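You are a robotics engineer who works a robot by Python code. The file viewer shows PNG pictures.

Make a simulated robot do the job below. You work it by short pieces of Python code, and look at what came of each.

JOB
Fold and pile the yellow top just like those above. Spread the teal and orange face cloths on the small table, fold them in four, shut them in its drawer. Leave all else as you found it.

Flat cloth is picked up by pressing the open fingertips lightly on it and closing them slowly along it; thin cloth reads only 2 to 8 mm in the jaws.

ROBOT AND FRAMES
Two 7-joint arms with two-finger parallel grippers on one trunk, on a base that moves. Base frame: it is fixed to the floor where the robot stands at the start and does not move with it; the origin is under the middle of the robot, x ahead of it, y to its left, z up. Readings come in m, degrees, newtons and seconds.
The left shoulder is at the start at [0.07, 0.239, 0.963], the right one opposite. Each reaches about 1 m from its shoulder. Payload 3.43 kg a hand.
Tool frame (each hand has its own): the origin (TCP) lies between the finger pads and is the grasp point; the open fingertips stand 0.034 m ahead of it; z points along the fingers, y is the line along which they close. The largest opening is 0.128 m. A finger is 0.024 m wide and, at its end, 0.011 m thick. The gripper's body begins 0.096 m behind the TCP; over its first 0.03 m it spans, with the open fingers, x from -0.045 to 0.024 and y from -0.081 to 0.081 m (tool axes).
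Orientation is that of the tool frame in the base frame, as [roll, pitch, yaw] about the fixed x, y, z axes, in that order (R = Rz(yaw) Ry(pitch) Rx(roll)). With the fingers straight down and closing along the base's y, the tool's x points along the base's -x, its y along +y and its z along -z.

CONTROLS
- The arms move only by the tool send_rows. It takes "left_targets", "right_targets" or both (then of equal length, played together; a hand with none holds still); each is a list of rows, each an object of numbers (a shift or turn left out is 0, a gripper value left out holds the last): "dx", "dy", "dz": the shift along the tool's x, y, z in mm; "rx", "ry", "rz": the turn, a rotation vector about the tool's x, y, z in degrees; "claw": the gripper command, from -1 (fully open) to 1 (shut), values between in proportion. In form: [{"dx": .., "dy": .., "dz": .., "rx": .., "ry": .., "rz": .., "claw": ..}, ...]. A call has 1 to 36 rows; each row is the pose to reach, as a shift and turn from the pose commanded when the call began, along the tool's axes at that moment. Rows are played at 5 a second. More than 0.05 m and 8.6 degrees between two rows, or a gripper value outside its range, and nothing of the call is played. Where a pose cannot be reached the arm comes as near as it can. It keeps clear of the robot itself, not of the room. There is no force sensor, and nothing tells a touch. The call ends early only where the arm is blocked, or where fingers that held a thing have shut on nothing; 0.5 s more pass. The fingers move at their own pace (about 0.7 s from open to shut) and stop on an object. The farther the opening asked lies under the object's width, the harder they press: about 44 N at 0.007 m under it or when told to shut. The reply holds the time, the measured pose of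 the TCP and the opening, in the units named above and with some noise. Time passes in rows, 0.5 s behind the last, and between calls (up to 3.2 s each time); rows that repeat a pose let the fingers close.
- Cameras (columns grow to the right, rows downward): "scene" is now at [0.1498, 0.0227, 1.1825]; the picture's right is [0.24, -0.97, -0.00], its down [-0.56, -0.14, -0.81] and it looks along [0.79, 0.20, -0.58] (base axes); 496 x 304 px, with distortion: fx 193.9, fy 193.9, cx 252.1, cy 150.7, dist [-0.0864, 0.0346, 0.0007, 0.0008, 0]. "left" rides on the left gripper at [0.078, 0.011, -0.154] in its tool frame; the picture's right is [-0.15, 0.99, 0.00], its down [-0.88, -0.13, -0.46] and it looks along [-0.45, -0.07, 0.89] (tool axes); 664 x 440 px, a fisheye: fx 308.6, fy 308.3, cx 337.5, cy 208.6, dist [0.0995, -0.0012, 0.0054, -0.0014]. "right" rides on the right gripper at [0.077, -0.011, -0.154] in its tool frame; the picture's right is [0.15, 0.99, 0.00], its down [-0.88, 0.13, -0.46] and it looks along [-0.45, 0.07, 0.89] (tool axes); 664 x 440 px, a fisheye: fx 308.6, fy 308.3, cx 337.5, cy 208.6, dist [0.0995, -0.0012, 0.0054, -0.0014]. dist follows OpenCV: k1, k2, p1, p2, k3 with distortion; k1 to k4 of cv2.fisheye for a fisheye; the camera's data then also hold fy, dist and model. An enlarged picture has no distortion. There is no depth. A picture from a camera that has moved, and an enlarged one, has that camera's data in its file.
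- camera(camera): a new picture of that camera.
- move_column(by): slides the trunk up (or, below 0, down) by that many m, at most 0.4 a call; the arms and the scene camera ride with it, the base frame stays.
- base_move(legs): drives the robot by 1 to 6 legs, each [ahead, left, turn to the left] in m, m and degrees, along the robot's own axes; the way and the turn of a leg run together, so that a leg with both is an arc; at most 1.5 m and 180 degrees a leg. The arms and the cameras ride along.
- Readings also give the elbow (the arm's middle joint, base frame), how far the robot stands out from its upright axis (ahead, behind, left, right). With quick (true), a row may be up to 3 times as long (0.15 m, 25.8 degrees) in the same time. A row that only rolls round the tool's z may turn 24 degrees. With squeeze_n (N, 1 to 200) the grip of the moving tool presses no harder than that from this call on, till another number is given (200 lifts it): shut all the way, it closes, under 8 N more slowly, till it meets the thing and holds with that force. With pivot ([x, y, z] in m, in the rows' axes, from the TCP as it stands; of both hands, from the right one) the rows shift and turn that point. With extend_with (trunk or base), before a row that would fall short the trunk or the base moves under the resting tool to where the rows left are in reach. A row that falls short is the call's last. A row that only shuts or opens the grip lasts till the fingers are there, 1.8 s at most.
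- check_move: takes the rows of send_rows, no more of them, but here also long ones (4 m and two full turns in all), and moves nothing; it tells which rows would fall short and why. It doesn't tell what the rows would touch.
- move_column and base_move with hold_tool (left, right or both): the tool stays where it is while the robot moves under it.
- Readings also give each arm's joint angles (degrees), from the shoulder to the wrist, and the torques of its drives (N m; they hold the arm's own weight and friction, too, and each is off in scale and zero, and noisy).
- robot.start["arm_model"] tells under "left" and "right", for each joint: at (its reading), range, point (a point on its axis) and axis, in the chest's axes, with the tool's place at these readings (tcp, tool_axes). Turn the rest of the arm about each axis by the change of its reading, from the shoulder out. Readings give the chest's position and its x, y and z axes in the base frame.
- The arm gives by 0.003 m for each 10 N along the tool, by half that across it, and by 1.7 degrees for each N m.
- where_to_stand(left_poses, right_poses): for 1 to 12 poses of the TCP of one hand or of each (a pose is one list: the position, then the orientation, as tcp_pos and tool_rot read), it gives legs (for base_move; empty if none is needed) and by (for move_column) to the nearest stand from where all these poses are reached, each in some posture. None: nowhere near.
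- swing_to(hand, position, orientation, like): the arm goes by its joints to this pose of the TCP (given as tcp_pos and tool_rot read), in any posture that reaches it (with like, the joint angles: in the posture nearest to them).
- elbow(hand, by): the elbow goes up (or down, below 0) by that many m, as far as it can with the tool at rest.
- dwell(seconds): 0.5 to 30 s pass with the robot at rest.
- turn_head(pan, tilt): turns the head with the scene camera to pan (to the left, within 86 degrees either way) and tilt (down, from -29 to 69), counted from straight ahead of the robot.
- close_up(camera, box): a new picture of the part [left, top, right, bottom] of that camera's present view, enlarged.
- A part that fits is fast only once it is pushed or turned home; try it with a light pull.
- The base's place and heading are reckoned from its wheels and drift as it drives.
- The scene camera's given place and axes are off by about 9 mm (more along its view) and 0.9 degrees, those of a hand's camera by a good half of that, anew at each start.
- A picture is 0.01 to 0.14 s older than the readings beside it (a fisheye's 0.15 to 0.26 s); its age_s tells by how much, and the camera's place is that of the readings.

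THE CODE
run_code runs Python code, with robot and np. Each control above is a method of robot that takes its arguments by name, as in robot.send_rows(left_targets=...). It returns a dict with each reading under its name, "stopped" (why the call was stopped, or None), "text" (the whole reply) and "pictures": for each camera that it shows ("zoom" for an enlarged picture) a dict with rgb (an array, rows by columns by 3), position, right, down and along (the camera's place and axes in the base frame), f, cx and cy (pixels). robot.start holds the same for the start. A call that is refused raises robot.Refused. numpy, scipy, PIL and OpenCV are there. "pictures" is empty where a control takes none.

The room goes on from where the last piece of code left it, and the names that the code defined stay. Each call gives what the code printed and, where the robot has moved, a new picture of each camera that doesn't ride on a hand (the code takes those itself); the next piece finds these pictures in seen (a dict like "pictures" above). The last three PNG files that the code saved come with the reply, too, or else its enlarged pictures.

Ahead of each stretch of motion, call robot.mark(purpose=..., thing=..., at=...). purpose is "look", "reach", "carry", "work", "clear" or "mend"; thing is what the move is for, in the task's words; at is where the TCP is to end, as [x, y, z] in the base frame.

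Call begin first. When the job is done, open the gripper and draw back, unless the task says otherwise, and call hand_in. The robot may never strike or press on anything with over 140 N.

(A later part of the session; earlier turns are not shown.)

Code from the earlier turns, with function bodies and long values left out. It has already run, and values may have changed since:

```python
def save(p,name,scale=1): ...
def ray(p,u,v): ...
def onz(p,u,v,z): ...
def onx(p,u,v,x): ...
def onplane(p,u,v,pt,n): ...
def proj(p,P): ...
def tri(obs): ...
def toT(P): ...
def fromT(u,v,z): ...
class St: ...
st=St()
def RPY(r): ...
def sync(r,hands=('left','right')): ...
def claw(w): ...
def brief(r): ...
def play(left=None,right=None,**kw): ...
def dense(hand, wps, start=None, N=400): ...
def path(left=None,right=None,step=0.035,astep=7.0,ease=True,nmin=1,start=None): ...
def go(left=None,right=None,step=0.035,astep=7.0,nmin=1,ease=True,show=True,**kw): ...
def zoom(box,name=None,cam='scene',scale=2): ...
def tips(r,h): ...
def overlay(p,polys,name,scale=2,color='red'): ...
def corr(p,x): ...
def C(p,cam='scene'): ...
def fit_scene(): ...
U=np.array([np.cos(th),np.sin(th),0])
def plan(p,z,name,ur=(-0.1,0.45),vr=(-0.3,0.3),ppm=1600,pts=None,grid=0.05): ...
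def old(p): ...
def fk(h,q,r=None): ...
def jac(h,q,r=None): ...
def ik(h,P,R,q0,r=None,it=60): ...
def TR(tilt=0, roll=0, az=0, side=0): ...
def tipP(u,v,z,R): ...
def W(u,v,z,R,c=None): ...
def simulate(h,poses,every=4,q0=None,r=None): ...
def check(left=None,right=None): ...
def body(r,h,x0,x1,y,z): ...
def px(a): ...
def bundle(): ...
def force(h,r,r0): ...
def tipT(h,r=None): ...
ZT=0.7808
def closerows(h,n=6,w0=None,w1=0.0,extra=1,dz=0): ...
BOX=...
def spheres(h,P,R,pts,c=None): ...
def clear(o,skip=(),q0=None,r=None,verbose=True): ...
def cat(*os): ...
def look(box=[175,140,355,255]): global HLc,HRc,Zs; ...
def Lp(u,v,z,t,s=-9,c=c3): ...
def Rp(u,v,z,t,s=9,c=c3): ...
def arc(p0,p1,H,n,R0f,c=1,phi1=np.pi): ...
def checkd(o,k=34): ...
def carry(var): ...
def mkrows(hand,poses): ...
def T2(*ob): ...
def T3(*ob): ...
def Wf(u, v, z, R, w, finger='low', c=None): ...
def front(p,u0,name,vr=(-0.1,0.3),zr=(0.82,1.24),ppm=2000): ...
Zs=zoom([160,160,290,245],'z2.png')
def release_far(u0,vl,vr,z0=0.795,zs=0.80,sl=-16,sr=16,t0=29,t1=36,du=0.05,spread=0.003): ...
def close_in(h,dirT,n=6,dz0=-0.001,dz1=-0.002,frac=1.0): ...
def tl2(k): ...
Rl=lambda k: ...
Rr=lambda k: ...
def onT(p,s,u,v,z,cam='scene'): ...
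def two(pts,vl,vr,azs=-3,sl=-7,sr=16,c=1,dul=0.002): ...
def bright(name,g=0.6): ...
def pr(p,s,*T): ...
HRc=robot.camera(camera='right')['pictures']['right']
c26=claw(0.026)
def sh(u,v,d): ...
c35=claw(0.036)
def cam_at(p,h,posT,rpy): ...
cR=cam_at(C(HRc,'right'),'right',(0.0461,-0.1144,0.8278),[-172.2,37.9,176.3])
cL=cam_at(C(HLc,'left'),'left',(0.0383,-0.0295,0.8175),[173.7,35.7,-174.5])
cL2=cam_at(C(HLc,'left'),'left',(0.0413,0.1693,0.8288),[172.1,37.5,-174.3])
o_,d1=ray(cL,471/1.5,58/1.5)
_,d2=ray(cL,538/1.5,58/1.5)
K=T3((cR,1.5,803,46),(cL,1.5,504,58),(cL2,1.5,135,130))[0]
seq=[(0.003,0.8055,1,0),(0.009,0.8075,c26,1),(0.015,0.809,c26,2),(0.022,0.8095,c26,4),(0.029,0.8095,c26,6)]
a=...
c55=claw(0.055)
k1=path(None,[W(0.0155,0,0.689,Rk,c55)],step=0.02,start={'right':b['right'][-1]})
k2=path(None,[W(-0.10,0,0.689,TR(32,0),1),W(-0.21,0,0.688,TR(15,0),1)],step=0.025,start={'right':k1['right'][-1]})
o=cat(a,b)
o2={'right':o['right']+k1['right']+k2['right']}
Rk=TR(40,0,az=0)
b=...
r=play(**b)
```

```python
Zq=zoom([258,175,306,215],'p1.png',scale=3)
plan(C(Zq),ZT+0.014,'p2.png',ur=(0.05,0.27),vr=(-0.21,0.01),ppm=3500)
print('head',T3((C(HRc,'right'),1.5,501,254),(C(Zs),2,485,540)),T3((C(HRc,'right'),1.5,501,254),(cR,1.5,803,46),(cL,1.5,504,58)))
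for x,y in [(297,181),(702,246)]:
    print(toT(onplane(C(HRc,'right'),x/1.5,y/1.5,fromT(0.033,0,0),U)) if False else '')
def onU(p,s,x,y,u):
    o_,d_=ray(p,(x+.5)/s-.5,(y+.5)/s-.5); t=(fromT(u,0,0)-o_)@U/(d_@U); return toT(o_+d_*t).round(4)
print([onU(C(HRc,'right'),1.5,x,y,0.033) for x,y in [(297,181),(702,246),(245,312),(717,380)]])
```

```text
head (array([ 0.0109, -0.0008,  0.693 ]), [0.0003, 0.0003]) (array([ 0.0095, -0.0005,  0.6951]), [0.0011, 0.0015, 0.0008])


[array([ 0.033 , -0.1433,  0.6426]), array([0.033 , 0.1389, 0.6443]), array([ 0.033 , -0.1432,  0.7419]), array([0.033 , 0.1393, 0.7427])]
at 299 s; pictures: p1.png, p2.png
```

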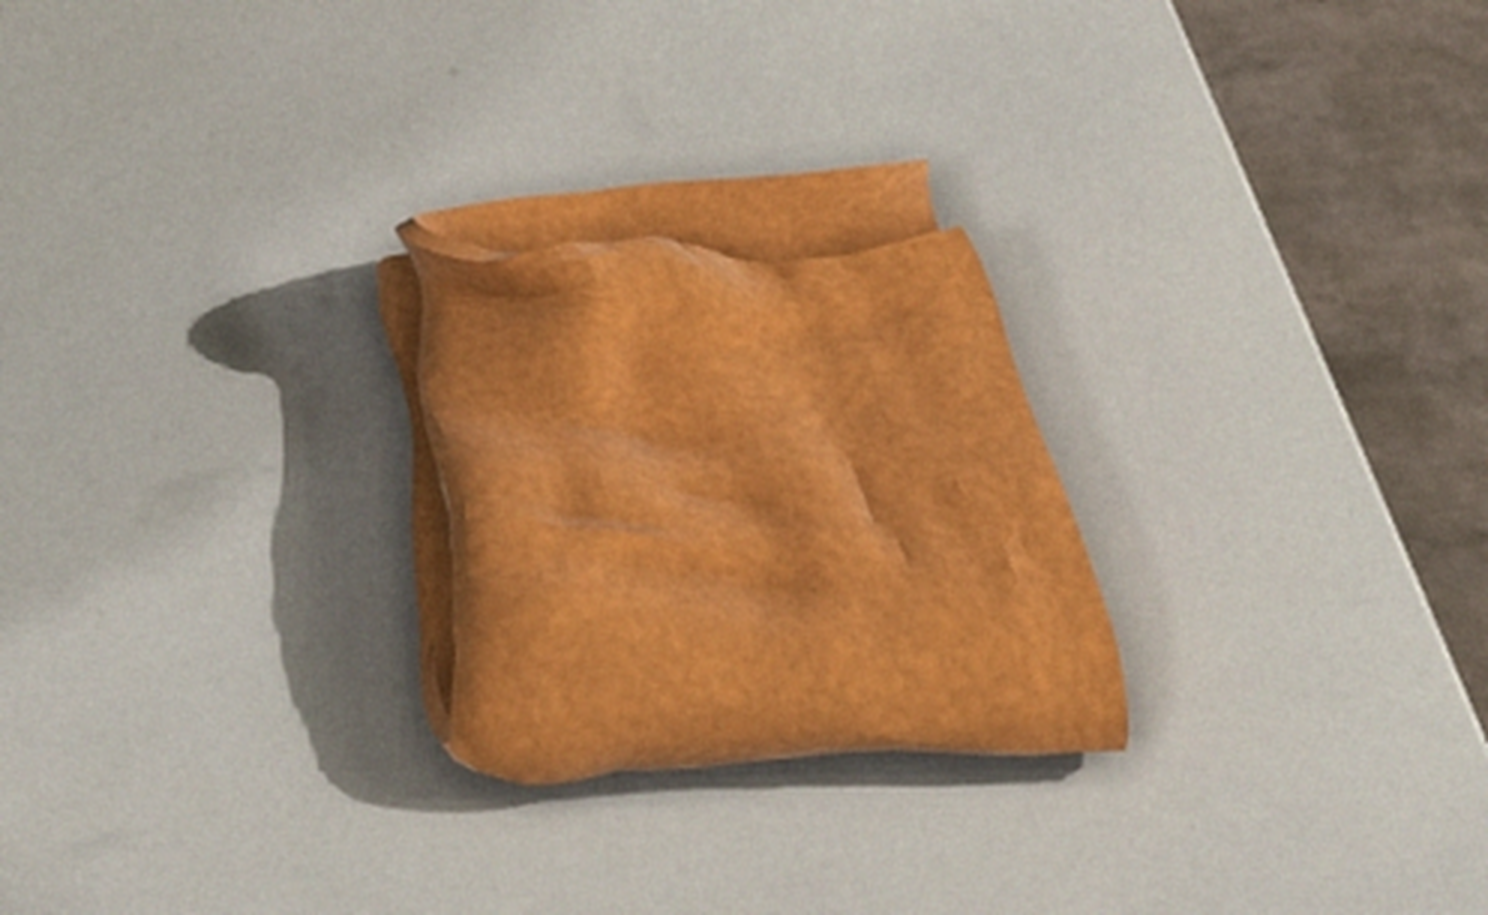

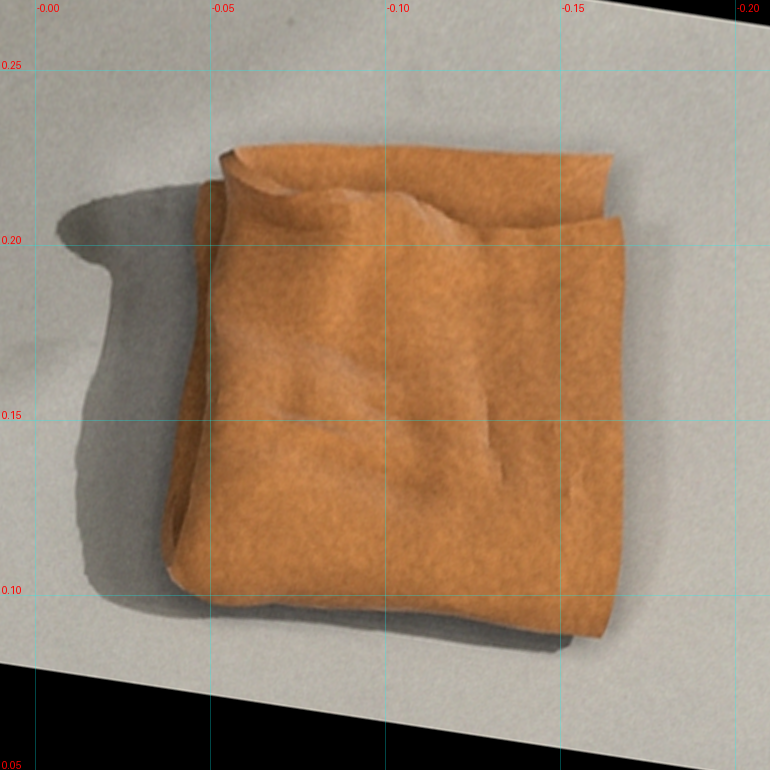

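```python
k1=path(None,[W(0.015,-0.0005,0.6884,Rk,c55)],step=0.018)
robot.mark(purpose='reach',thing='drawer knob of the small table',at=[float(x) for x in k1['right'][-1][0]])
p,R,_=k1['right'][-1]
r=play(right=k1['right']+[(p,R,1)]); brief(r); r0=r
zr=zoom([255,90,425,260],'p1.png',cam='right',scale=1.2); bright('p1.png',0.7)
if 0.02<r['right_gripper_width']<0.04:
    def Wk(u,t):
        R=TR(t,0); return (fromT(u,-0.0005,0.6945)-R.apply([0,0,0.026]),R,1)
    k2=path(None,[Wk(-0.16,24)],step=0.018)
    robot.mark(purpose='work',thing='drawer of the small table, pull open',at=[float(x) for x in k2['right'][-1][0]])
    r=play(**k2); brief(r); print(tipT('right'))
    HRc=robot.camera(camera='right')['pictures']['right']; save(HRc,'p2.png',1.5)
    Zd=zoom([185,200,345,304],'p3.png')
```

```text
t 301.4 stopped None
 left T[0.115  0.1704 0.8827] rot[170.8  10.9 114.7] w 0.0459 elbowT [-0.0345  0.5171  1.174 ] q[ 69.5  29.2 -94.2 105.9  57.3 -72.4  11.2]
 right T[-0.0062 -0.0001  0.7144] rot[ 180.    39.8 -174.5] w 0.0342 elbowT [-0.3695 -0.2667  0.902 ] q[  0.4  19.9 -49.9 109.9 -19.8 -71.1  57.4]
t 304.3 stopped None
 left T[0.1155 0.1703 0.8831] rot[170.8  10.9 114.7] w 0.0459 elbowT [-0.0335  0.517   1.175 ] q[ 69.5  29.1 -94.1 105.8  57.4 -72.4  11.2]
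 right T[-0.1689  0.0009  0.7176] rot[ 179.9   24.6 -174.7] w 0.0342 elbowT [-0.4553 -0.2816  0.911 ] q[-11.5  22.1 -53.  123.9 -17.  -85.5  56.4]
[-0.1548  0.0009  0.6867]
at 304 s; pictures: scene, p1.png, p2.png, p3.png
```

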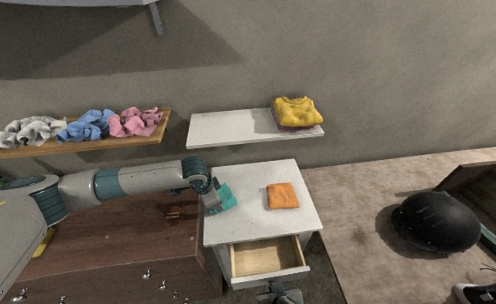

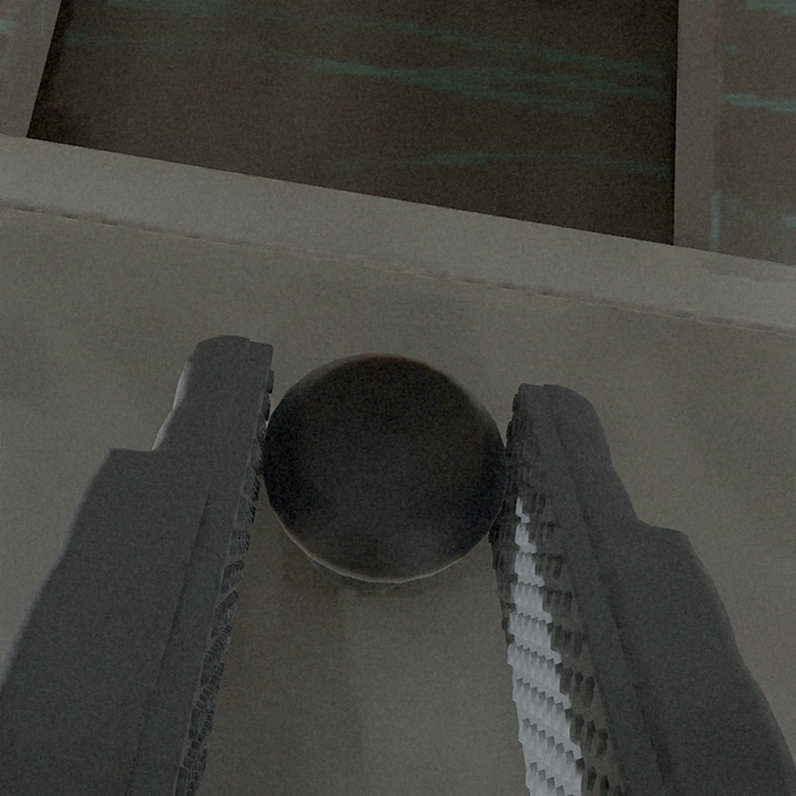

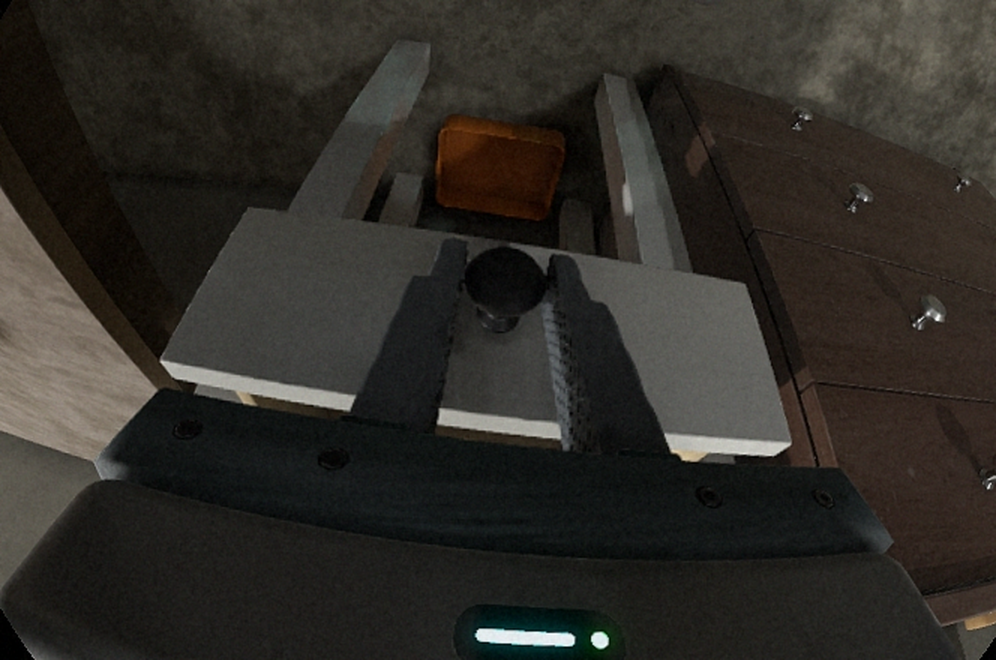

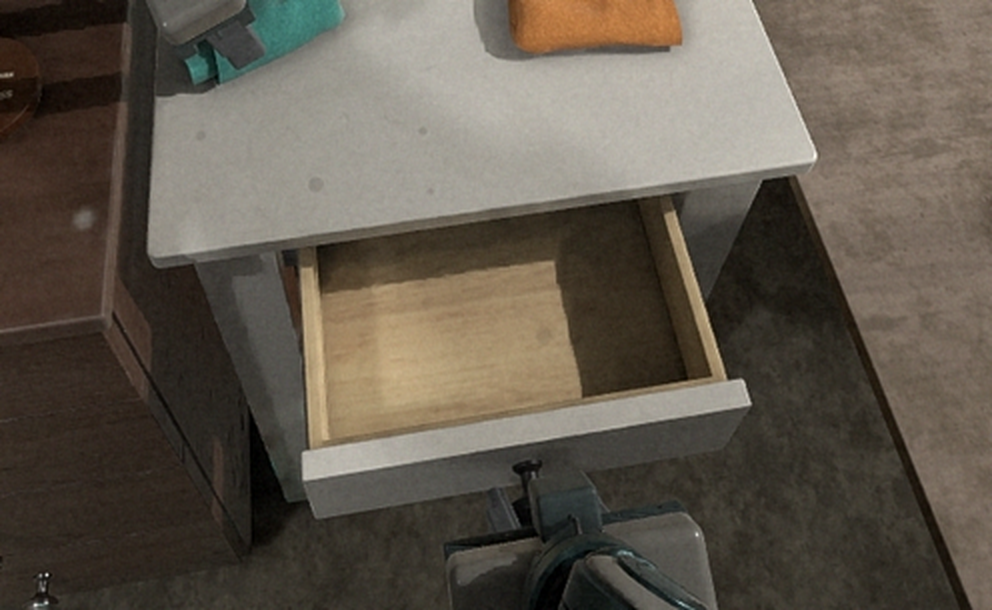

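```python
ZD=C(Zd); HR=C(HRc,'right')
print('front top left outer',T3((ZD,2,303,481),(HR,1.5,791,443)),'front top right outer',T3((ZD,2,751,404),(HR,1.5,160,358)))
print('front top inner',onT(Zd,2,303,453,0.745),onT(Zd,2,744,380,0.745))
for z in (0.72,0.73,0.735):
    print(z,'left wall outer/inner',onT(Zd,2,309,447,z),onT(Zd,2,328,444,z),onT(Zd,2,298,252,z),onT(Zd,2,316,249,z),'right wall inner/outer',onT(Zd,2,712,378,z),onT(Zd,2,726,378,z))
for z in (0.65,0.655,0.66,0.665):
    print(z,'floor right edge',onT(Zd,2,688,378,z),onT(Zd,2,637,203,z),'left',onT(Zd,2,320,255,z))
Zd2=zoom([222,228,312,292],'p1.png',scale=2); bright('p1.png',0.7)
```

```text
front top left outer (array([-0.1335,  0.1417,  0.7441]), [0.0, 0.0]) front top right outer (array([-0.1341, -0.1415,  0.7424]), [0.0001, 0.0001])
front top inner [-0.1193  0.1408  0.745 ] [-0.1211 -0.1411  0.745 ]
0.72 left wall outer/inner [-0.1104  0.1385  0.72  ] [-0.1106  0.1264  0.72  ] [0.0104 0.1383 0.72  ] [0.0106 0.1254 0.72  ] right wall inner/outer [-0.1107 -0.1281  0.72  ] [-0.1121 -0.1373  0.72  ]
0.73 left wall outer/inner [-0.1129  0.1379  0.73  ] [-0.1131  0.1259  0.73  ] [0.0064 0.1377 0.73  ] [0.0065 0.1249 0.73  ] right wall inner/outer [-0.1133 -0.1254  0.73  ] [-0.1146 -0.1344  0.73  ]
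0.735 left wall outer/inner [-0.1142  0.1375  0.735 ] [-0.1144  0.1257  0.735 ] [0.0043 0.1374 0.735 ] [0.0045 0.1246 0.735 ] right wall inner/outer [-0.1145 -0.124   0.735 ] [-0.1159 -0.133   0.735 ]
0.65 floor right edge [-0.0906 -0.1301  0.65  ] [ 0.0362 -0.1305  0.65  ] left [0.0339 0.1259 0.65  ]
0.655 floor right edge [-0.0919 -0.1288  0.655 ] [ 0.0342 -0.1292  0.655 ] left [0.0319 0.1257 0.655 ]
0.66 floor right edge [-0.0932 -0.1276  0.66  ] [ 0.0322 -0.128   0.66  ] left [0.0299 0.1255 0.66  ]
0.665 floor right edge [-0.0944 -0.1263  0.665 ] [ 0.0302 -0.1267  0.665 ] left [0.0279 0.1253 0.665 ]
at 304 s; pictures: p1.png
```

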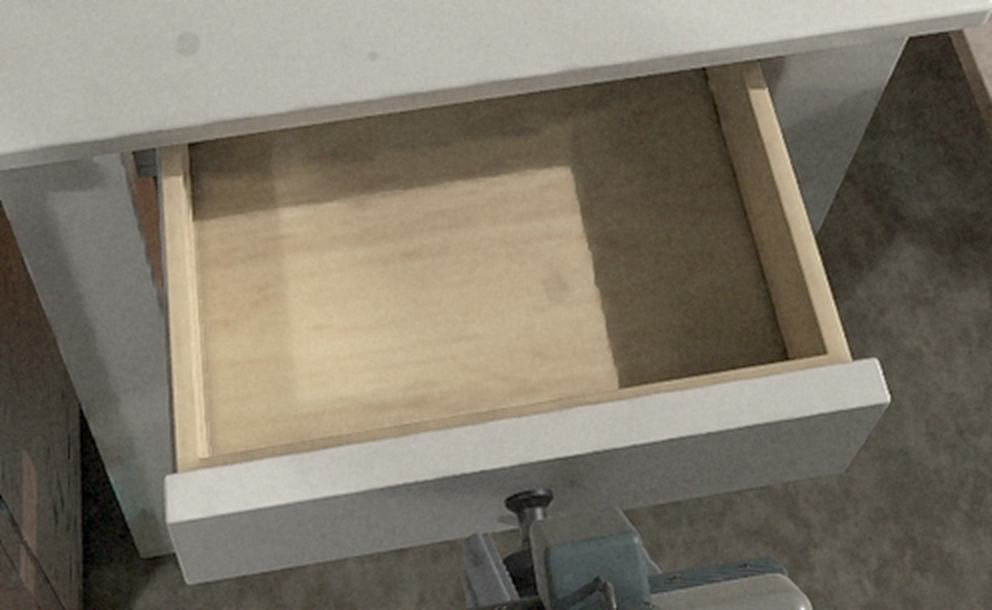

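```python
checkd(path(None,[Wk(-0.225,13)],step=0.02))
for u,t in [(-0.185,20),(-0.205,16.5),(-0.225,13)]:
    r0=st.last
    o=path(None,[Wk(u,t)],step=0.0125,ease=False)
    r=play(**o)
    e=toT(st.cmd['right'][0])-toT(r['right_tcp_pos']); f=force('right',r,r0)
    print(u,'err',e.round(4),'f',f.round(1),r['right_gripper_width'],r['stopped'])
    if r['stopped'] or abs(e[0])>0.004 or abs(f[0])>14: break
brief(r)
HRc=robot.camera(camera='right')['pictures']['right']; save(HRc,'p2.png',1.5)
Zd=zoom([185,200,345,304],'p3.png')
```

```text
every row is in reach
-0.185 err [-0.0021 -0.0015  0.0007] f [ 1.7  1.7 -0.6] 0.0342 None
-0.205 err [-0.0135 -0.0016  0.0008] f [26.3  1.7 -2.2] 0.0342 None
t 306.2 stopped None
 left T[0.1169 0.1704 0.8825] rot[170.9  10.9 114.7] w 0.0459 elbowT [-0.0334  0.518   1.175 ] q[ 69.5  29.2 -94.1 106.1  57.3 -72.6  11.4]
 right T[-0.1989  0.0011  0.7186] rot[ 179.7   18.6 -174.9] w 0.0342 elbowT [-0.4681 -0.2793  0.912 ] q[-13.5  21.7 -52.2 126.2 -13.4 -89.8  55. ]
at 306 s; pictures: scene, p2.png, p3.png
```

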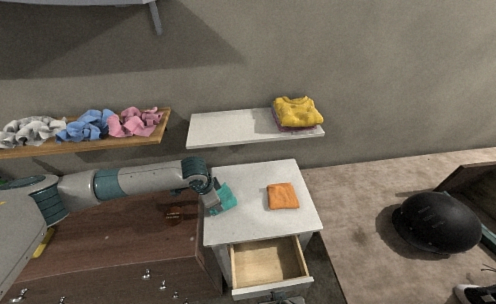

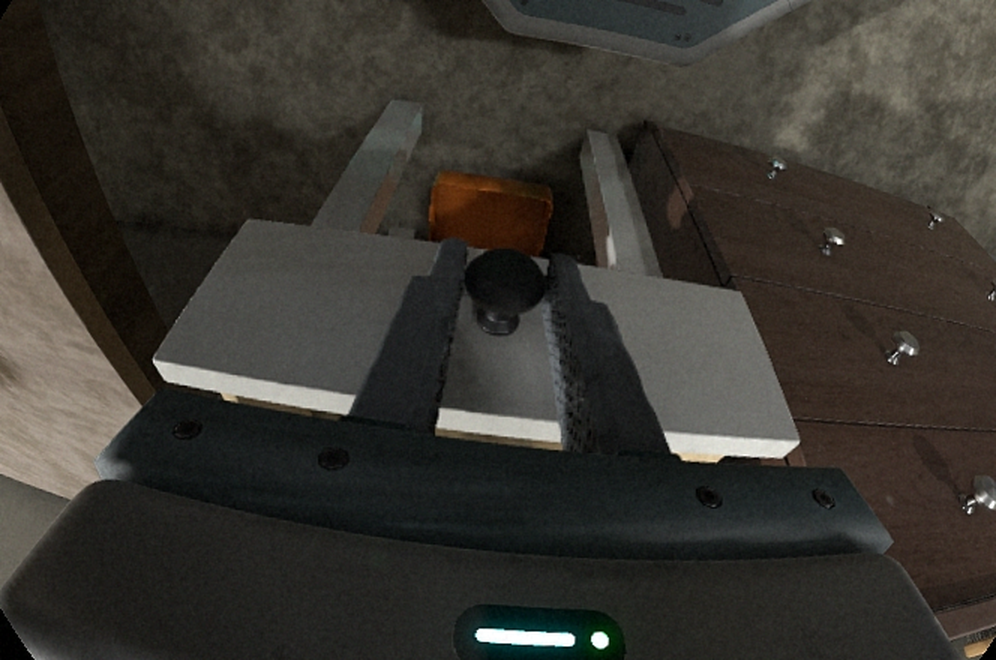

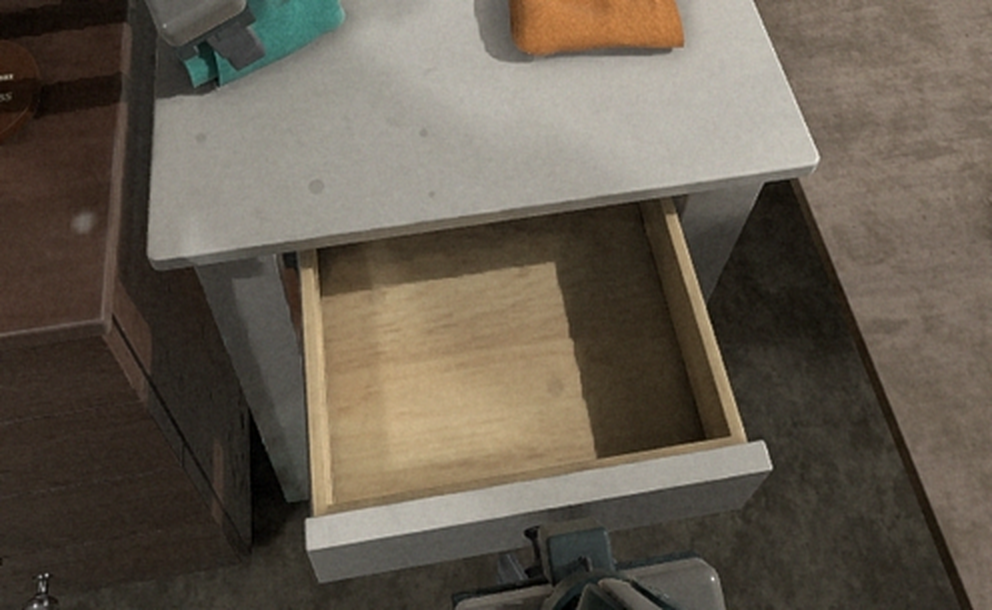

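```python
HLc=robot.camera(camera='left')['pictures']['left']; Zs=zoom([185,152,345,252])
plan(C(HLc,'left'),ZT+0.010,'p1.png',ur=(0.06,0.30),vr=(0.04,0.28),ppm=3500); bright('p1.png',0.7)
plan(C(Zs),ZT+0.010,'p2.png',ur=(0.06,0.30),vr=(0.04,0.28),ppm=3500)
print('front top',onT(Zd,2,305,521,0.744),onT(Zd,2,309,551,0.744),onT(Zd,2,764,441,0.744),onT(Zd,2,773,467,0.744),'inner wall',onT(Zd,2,335,504,0.727),onT(Zd,2,731,438,0.727))
BOX['dfront']=((-0.168,-0.142,0.64),(-0.151,0.142,0.745)); BOX['dwall']=((-0.151,-0.138,0.65),(-0.139,0.138,0.728))
BOX['dL']=((-0.151,0.125,0.65),(0.04,0.138,0.728)); BOX['dR']=((-0.151,-0.138,0.65),(0.04,-0.125,0.728))
c45=claw(0.045)
p,R,_=Wk(-0.191,17.5)
a={'right':[(p,R,1),(p,R,c55)]}
b=path(None,[W(-0.196,0,0.72,TR(13,0),c55),W(-0.187,0.0,0.768,TR(2,-8),c55),W(-0.09,0.03,0.82,TR(-2,-40,az=8,side=6),c45),W(0.06,0.07,0.856,TR(5,-78,az=17,side=14),c45),W(0.142,0.104,0.85,TR(9,-90,az=21,side=15),c45)],step=0.035,astep=7.5,start={'right':a['right'][-1]})
o=cat(a,b); o['left']=[st.cmd['left']+(st.claw['left'],)]*len(o['right']); print(len(o['right'])); clear(o); checkd({'right':o['right']})
```

```text
front top [-0.1514  0.142   0.744 ] [-0.166   0.1406  0.744 ] [-0.1526 -0.1409  0.744 ] [-0.1663 -0.1412  0.744 ] inner wall [-0.1422  0.1245  0.727 ] [-0.1446 -0.126   0.727 ]
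21
right joint margins [ 53.  38.  95.   9. 112.  -7. 115.] end [ 44.  15. -52.  92.  52. -92. -57.]
left joint margins [101.  52.  53.  38. 107.  42. 161.] end [ 69.  29. -94. 106.  57. -73.  11.]
{('right', 'shelf'): (0.005, 'wrist', 20), ('right', 'dfront'): (0.023, 'finger', 1), ('right', 'dwall'): (0.041, 'finger', 1), ('left', 'shelf'): (0.053, 'body', 20), ('arms',): (0.026, 'body', 'body', 20)}
every row is in reach
at 306 s; pictures: scene, p1.png, p2.png
```

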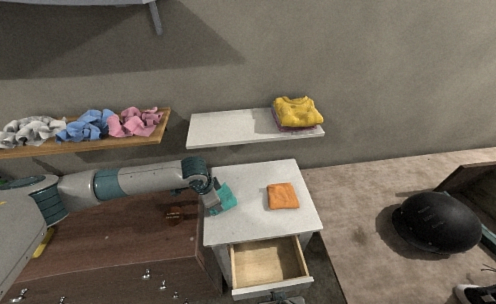

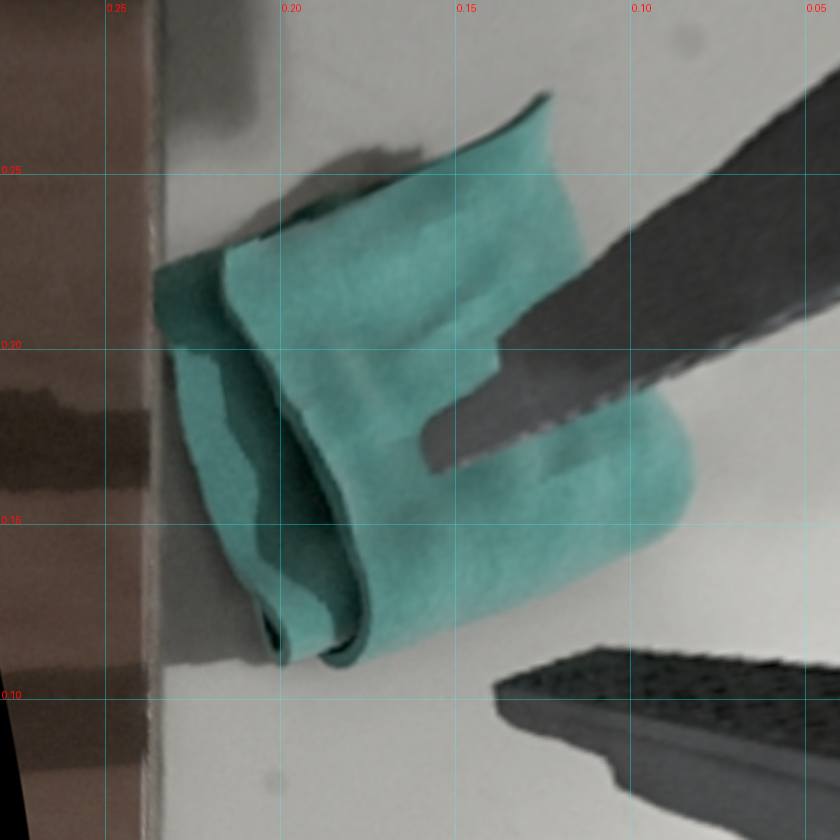

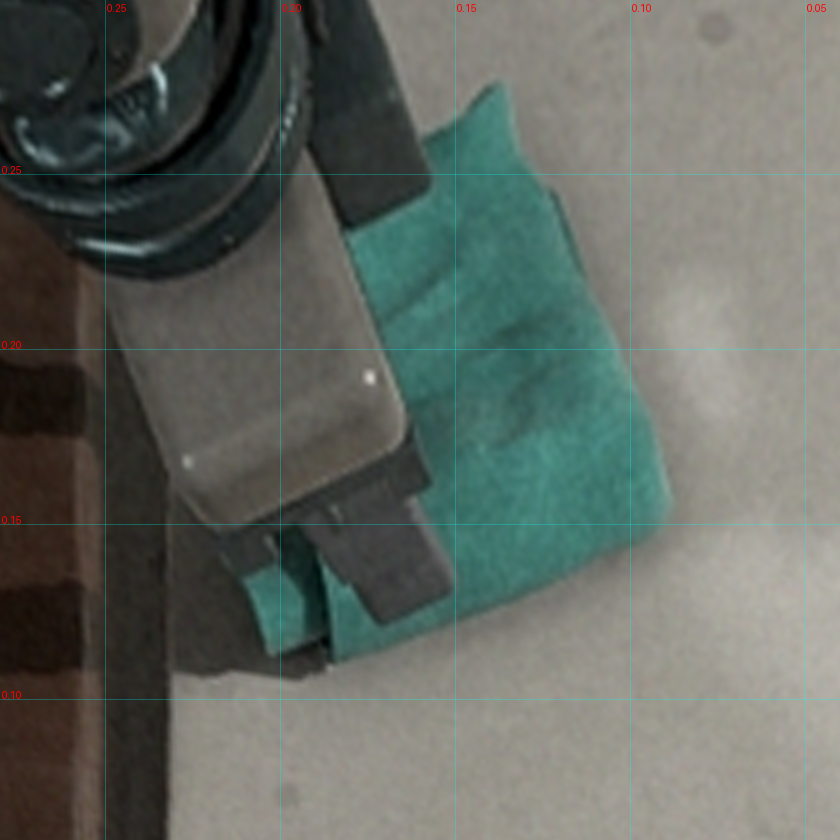

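```python
nT=np.array([np.cos(np.radians(22)),np.sin(np.radians(22))])
wT=0.035; cT=claw(wT)
gL=np.array([0.1178,0.164])+nT*(wT/2-0.006); gR=np.array([0.1405,0.1065])+nT*(wT/2-0.006)
RLt=TR(14,90,az=22,side=-12); RRt=TR(14,-90,az=22,side=14)
for t1,t2,s2 in [(6,6,8),(8,10,10),(6,8,14)]:
    b=path([W(0.124,0.167,0.845,TR(12,90,az=22,side=-12),c45),W(gL[0],gL[1],0.825,RLt,cT)],[W(-0.196,0,0.72,TR(13,0),c55),W(-0.185,0.0,0.768,TR(t1,-8,side=3),c55),W(-0.09,0.03,0.815,TR(t2,-35,az=8,side=s2),c45),W(0.06,0.07,0.848,TR(12,-75,az=17,side=15),cT),W(gR[0],gR[1],0.828,RRt,cT)],step=0.035,astep=7.5,start={'right':a['right'][-1],'left':st.cmd['left']+(st.claw['left'],)}) if False else None
    bR=path(None,[W(-0.196,0,0.72,TR(13,0),c55),W(-0.185,0.0,0.768,TR(t1,-8,side=3),c55),W(-0.09,0.03,0.815,TR(t2,-35,az=8,side=s2),c45),W(0.06,0.07,0.848,TR(12,-75,az=17,side=15),cT),W(gR[0],gR[1],0.828,RRt,cT)],step=0.035,astep=7.5,start={'right':a['right'][-1]})
    o=cat(a,bR); n=len(o['right'])
    l=path([W(gL[0],gL[1],0.826,RLt,cT)],None,nmin=6)['left']
    o['left']=[st.cmd['left']+(st.claw['left'],)]*(n-len(l))+l
    print(t1,t2,s2,n); clear(o)
```

```text
6 6 8 21
right joint margins [ 53.  40.  90.   6. 114.   0. 115.] end [ 44.  17. -57.  92.  50. -84. -57.]
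left joint margins [101.  52.  51.  38. 107.  42. 157.] end [ 67.  29. -96. 106.  48. -72.  15.]
{('right', 'shelf'): (0.016, 'wrist', 20), ('right', 'dfront'): (0.023, 'finger', 1), ('right', 'dwall'): (0.041, 'finger', 1), ('left', 'shelf'): (0.053, 'body', 14), ('left', 'dresser'): (0.058, 'finger', 20), ('arms',): (0.023, 'body', 'body', 20)}
8 10 10 21
right joint margins [ 53.  40.  89.   5. 114.   3. 116.] end [ 45.  17. -58.  92.  50. -83. -56.]
left joint margins [101.  52.  51.  38. 107.  42. 157.] end [ 67.  29. -96. 106.  48. -72.  15.]
{('right', 'shelf'): (0.016, 'wrist', 20), ('right', 'dfront'): (0.023, 'finger', 1), ('right', 'dwall'): (0.041, 'finger', 1), ('left', 'shelf'): (0.053, 'body', 14), ('left', 'dresser'): (0.058, 'finger', 20), ('arms',): (0.023, 'body', 'body', 20)}
6 8 14 21
right joint margins [ 53.  40.  89.   6. 114.   2. 116.] end [ 45.  17. -58.  92.  50. -83. -56.]
left joint margins [101.  52.  51.  38. 107.  42. 157.] end [ 67.  29. -96. 106.  48. -72.  15.]
{('right', 'shelf'): (0.016, 'wrist', 20), ('right', 'dfront'): (0.023, 'finger', 1), ('right', 'dwall'): (0.041, 'finger', 1), ('left', 'shelf'): (0.053, 'body', 14), ('left', 'dresser'): (0.058, 'finger', 20), ('arms',): (0.023, 'body', 'body', 20)}
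at 306 s; pictures: none, as the robot has not moved
```

```python
p,R,_=Wk(-0.191,17.5); p2,R2,_=Wk(-0.197,14)
robot.mark(purpose='clear',thing='drawer knob of the small table',at=[float(x) for x in p2+np.array([0,0,0.1])])
r=play(right=[(p,R,1),(p,R,c55),(p2,R2,c55)])
print(tipT('right'),r['right_gripper_width'])
r=robot.move_column(by=0.10,hold_tool='left'); sync(r); brief(r); print(tipT('left'),tipT('right'))
look([185,160,345,290])
```

```text
[-0.1952 -0.0014  0.6866] 0.0552
t 309.7 stopped None
 left T[0.1152 0.1697 0.8828] rot[170.8  10.8 114.7] w 0.0459 elbowT [-0.0493  0.4984  1.222 ] q[ 61.9  26.4 -97.6  95.8  50.6 -64.    9. ]
 right T[-0.2027 -0.001   0.819 ] rot[-179.7   14.  -174.7] w 0.0552 elbowT [-0.4547 -0.2756  1.009 ] q[-11.5  21.1 -51.4 126.   -8.  -94.4  54. ]
[0.1224 0.1655 0.8498] [-0.1944 -0.0012  0.786 ]
at 310 s; pictures: scene, z3.png, z1.png, z2.png
```

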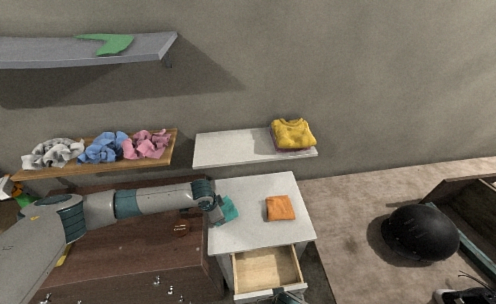

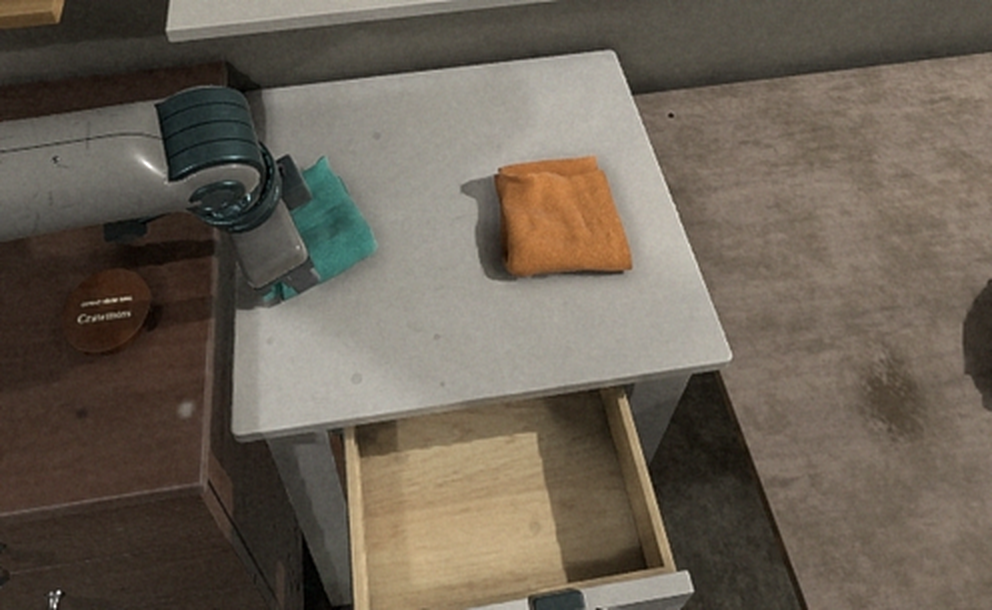

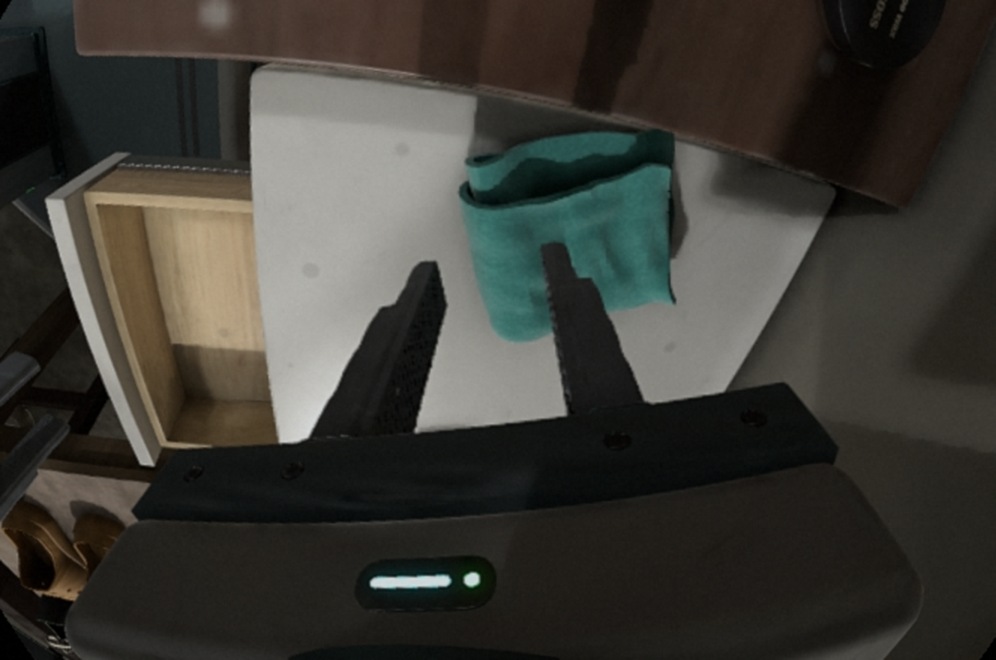

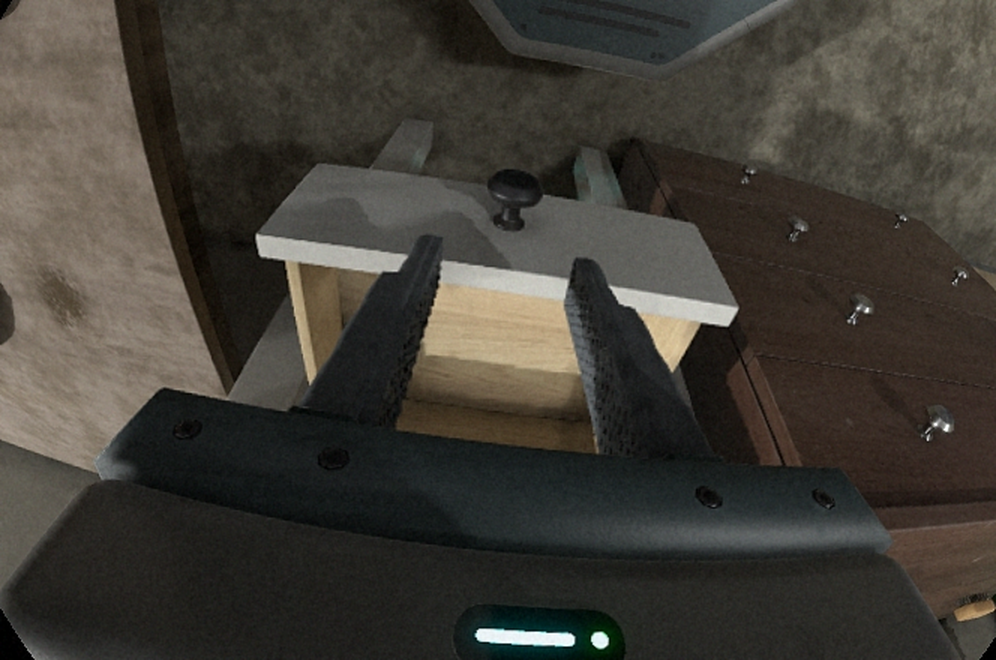

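```python
print('floor spot',T3((C(HLc,'left'),1.5,224,332),(C(Zs),2,535,527)))
for z in (0.655,0.66,0.665): print(z,'front right floor corner',onT(HLc,1.5,184,396,z,'left'),'back wall',onT(HRc,1.5,500,413,z,'right'))
print('rim corner',T3((C(HLc,'left'),1.5,166,439),(C(Zs),2,663,568)))
bR=path(None,[W(-0.09,0.03,0.818,TR(12,-35,az=8,side=8),c45),W(0.06,0.07,0.845,TR(15,-75,az=17,side=14),cT),W(gR[0],gR[1],0.826,TR(16,-90,az=22,side=14),cT)],step=0.035,astep=7.5)
o=dict(bR); n=len(o['right'])
l=path([W(gL[0],gL[1],0.826,RLt,cT)],None,nmin=6)['left']
o['left']=[st.cmd['left']+(st.claw['left'],)]*(n-len(l))+l
print(n); clear(o); checkd(o)
```

```text
floor spot (array([-0.0814, -0.0328,  0.658 ]), [0.0004, 0.0004])
0.655 front right floor corner [-0.1457 -0.1325  0.655 ] back wall [0.0775 0.0274 0.655 ]
0.66 front right floor corner [-0.1428 -0.1271  0.66  ] back wall [0.0709 0.0268 0.66  ]
0.665 front right floor corner [-0.1398 -0.1217  0.665 ] back wall [0.0643 0.0261 0.665 ]
rim corner (array([-0.1426, -0.1267,  0.7215]), [0.0004, 0.0004])
17
right joint margins [ 57.  41.  77.  18. 114.  21. 114.] end [ 44.  18. -70.  81.  50. -65. -58.]
left joint margins [108.  49.  48.  49. 113.  51. 159.] end [ 59.  26. -99.  94.  42. -62.  13.]
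{('right', 'shelf'): (0.024, 'wrist', 16), ('left', 'shelf'): (0.052, 'body', 0), ('left', 'dresser'): (0.058, 'finger', 16), ('arms',): (0.023, 'body', 'body', 16)}
every row is in reach
at 310 s; pictures: scene
```

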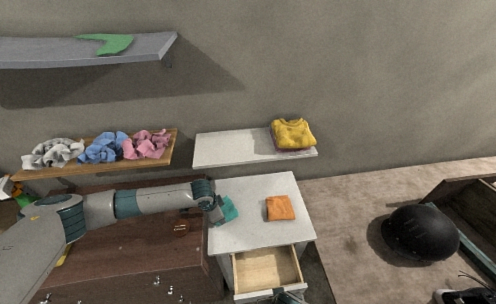

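```python
RRt=TR(16,-90,az=22,side=14)
d=path([W(gL[0],gL[1],0.7898,RLt,cT)],[W(gR[0],gR[1],0.7908,RRt,cT)],step=0.013,start={h:o[h][-1] for h in o})
robot.mark(purpose='reach',thing='folded teal face cloth',at=[float(x) for x in d['right'][-1][0]])
r0=play(**o)
r=play(**d); brief(r)
for h in d: print(h,tipT(h),force(h,r,r0))
zl=zoom([260,105,430,275],'p1.png',cam='left',scale=1.2); bright('p1.png',0.7)
zr=zoom([255,90,425,260],'p2.png',cam='right',scale=1.2); bright('p2.png',0.8)
```

```text
t 315.0 stopped None
 left T[0.1186 0.1722 0.8238] rot[165.7  11.9 114.3] w 0.0358 elbowT [-0.0675  0.4871  1.185 ] q[ 56.1  24.7 -98.7  90.5  39.4 -59.3  12. ]
 right T[0.1448 0.1006 0.8246] rot[-163.1   13.7  -58.3] w 0.0342 elbowT [-0.1044 -0.2367  1.11  ] q[ 42.   16.8 -69.4  77.5  48.6 -61.6 -60.1]
left [0.1288 0.1685 0.7916] [0.875  0.7056 3.1722]
right [0.1503 0.1118 0.793 ] [0.3986 0.3877 2.8457]
at 315 s; pictures: scene, p1.png, p2.png
```

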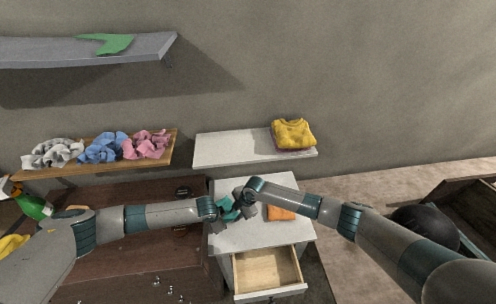

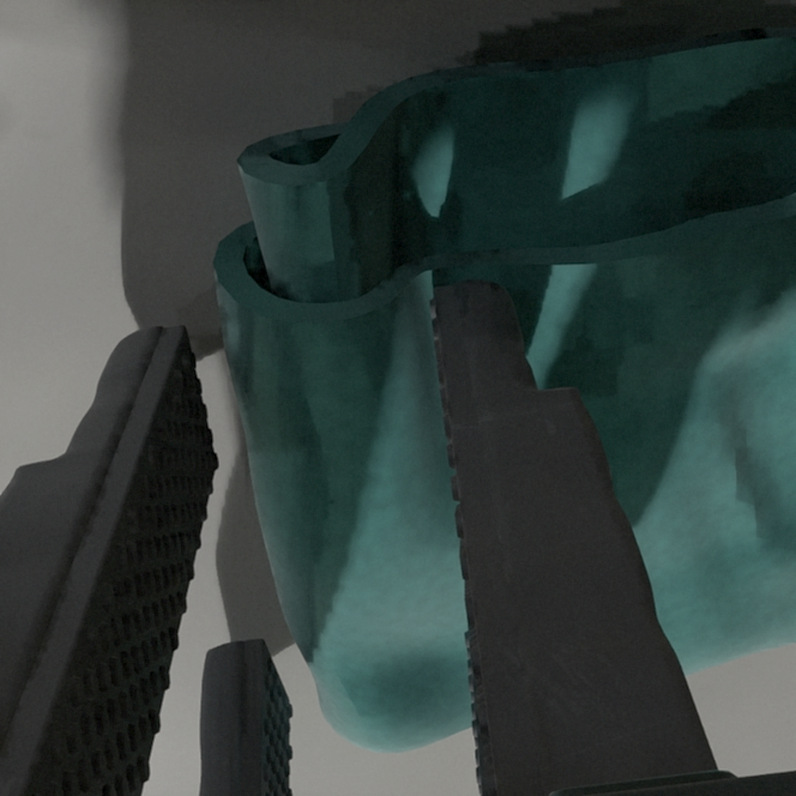

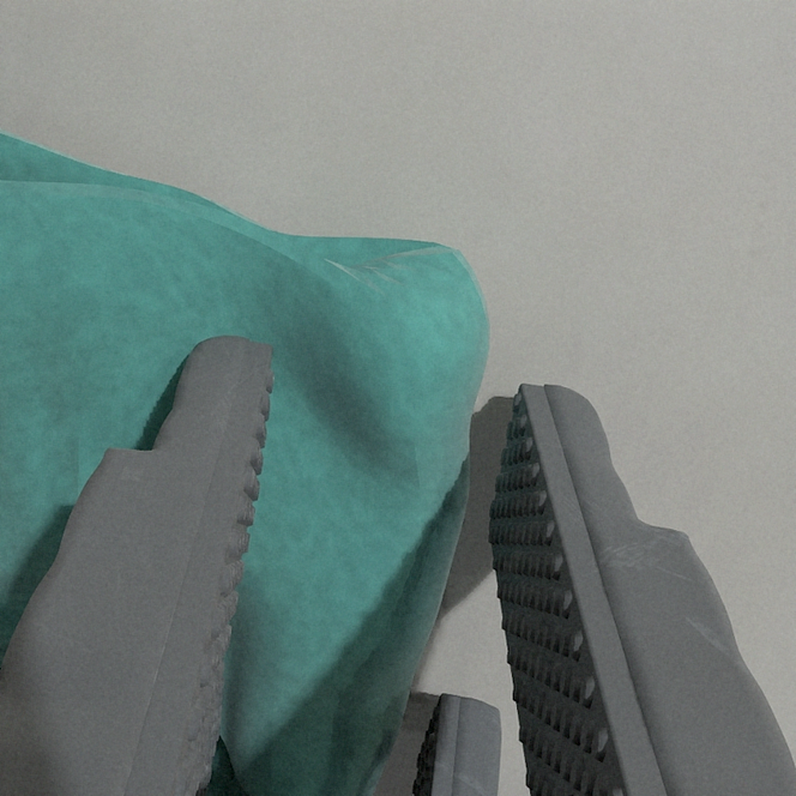

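```python
r=play(left=close_in('left',nT,n=5,dz0=-0.0005,dz1=0.0003,frac=0.6),right=close_in('right',nT,n=5,dz0=-0.0005,dz1=0.0003,frac=0.6)); brief(r)
for h in d: print(h,tipT(h),force(h,r,r0))
zl=zoom([240,60,480,300],'p1.png',cam='left',scale=1.3); bright('p1.png',0.7)
zr=zoom([200,70,440,310],'p2.png',cam='right',scale=1.3); bright('p2.png',0.8)
```

```text
t 317.0 stopped None
 left T[0.1286 0.1733 0.8268] rot[165.4  12.  114.3] w 0.0101 elbowT [-0.0646  0.4858  1.188 ] q[ 56.6  24.5 -98.4  89.3  40.2 -58.8  10.9]
 right T[0.1542 0.1039 0.825 ] rot[-163.5   13.8  -58.3] w 0.0062 elbowT [-0.0986 -0.2282  1.113 ] q[ 42.9  15.6 -69.2  74.8  49.8 -61.5 -61.6]
left [0.1389 0.1696 0.7946] [ 2.1925 -2.346   7.0759]
right [0.1594 0.1151 0.7933] [-1.5458 -0.3206  3.9651]
at 317 s; pictures: scene, p1.png, p2.png
```

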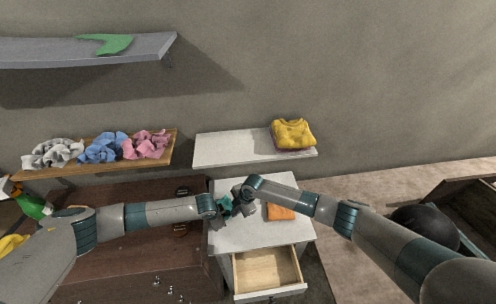

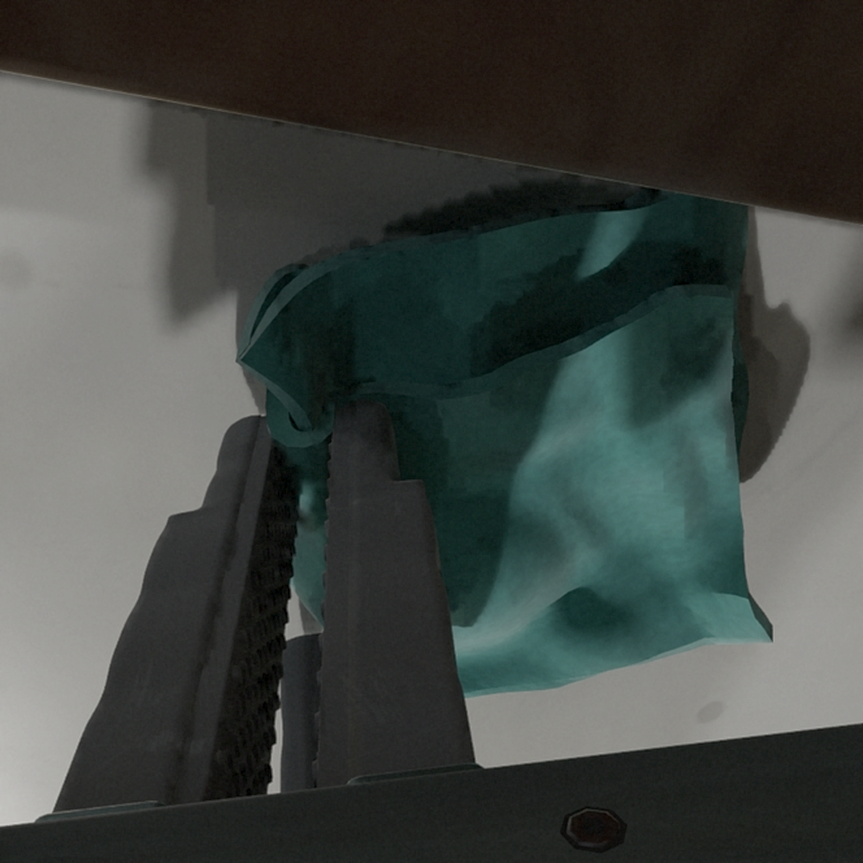

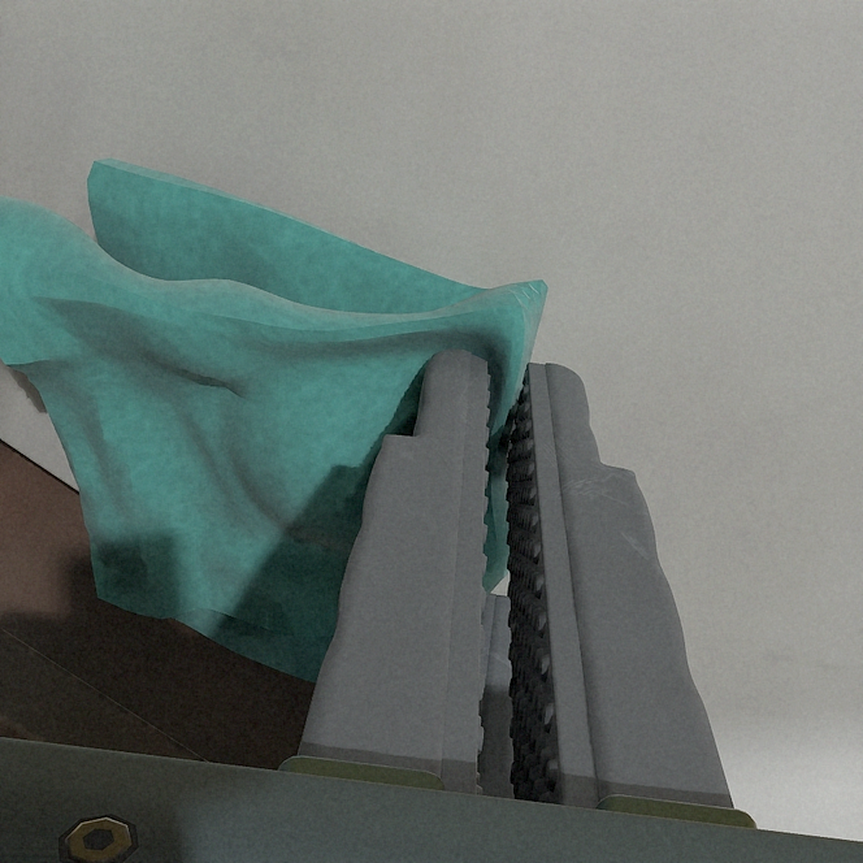

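```python
def pair(pts,half,c=1):
    L=[];R=[]
    for u,v,z,t,az,sl,sr in pts:
        e=np.array([-np.sin(np.radians(az)),np.cos(np.radians(az))])*half
        L.append(W(u+e[0],v+e[1],z,TR(t,90,az=az,side=sl),c)); R.append(W(u-e[0],v-e[1],z,TR(t,-90,az=az,side=sr),c))
    return L,R
L,R=pair([(0.135,0.134,0.825,16,20,-12,14),(0.085,0.10,0.885,14,12,-12,14),(0.01,0.065,0.915,10,4,-11,15),(-0.05,0.05,0.895,10,0,-10,16),(-0.062,0.048,0.85,16,0,-9,17)],0.0293)
o=path(L,R,step=0.028); clear(o); checkd(o)
robot.mark(purpose='carry',thing='folded teal face cloth',at=[float(x) for x in o['right'][-1][0]])
r=play(**o); brief(r)
look([185,160,345,304])
```

```text
left joint margins [106.  41.  39.  24. 117.  35. 153.] end [  55.   18. -108.  118.   29.  -79.   19.]
right joint margins [ 88.  39.  78.  17. 115.  30. 113.] end [ 22.  37. -68. 125.  24. -76. -18.]
{('left', 'dresser'): (0.056, 'finger', 0), ('right', 'shelf'): (0.024, 'wrist', 0), ('arms',): (0.019, 'body', 'body', 2)}
every row is in reach
t 320.9 stopped None
 left T[-0.0709  0.0822  0.8824] rot[164.    8.8  93.2] w 0.0095 elbowT [-0.0596  0.4431  1.171 ] q[  55.8   18.4 -108.2  118.5   29.2  -79.5   19.5]
 right T[-0.072   0.0083  0.8816] rot[-163.4   16.5  -79.4] w 0.0045 elbowT [-0.2457 -0.3809  1.086 ] q[ 22.1  37.6 -68.1 126.   24.1 -75.8 -17.9]
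at 321 s; pictures: scene, z3.png, z1.png, z2.png
```

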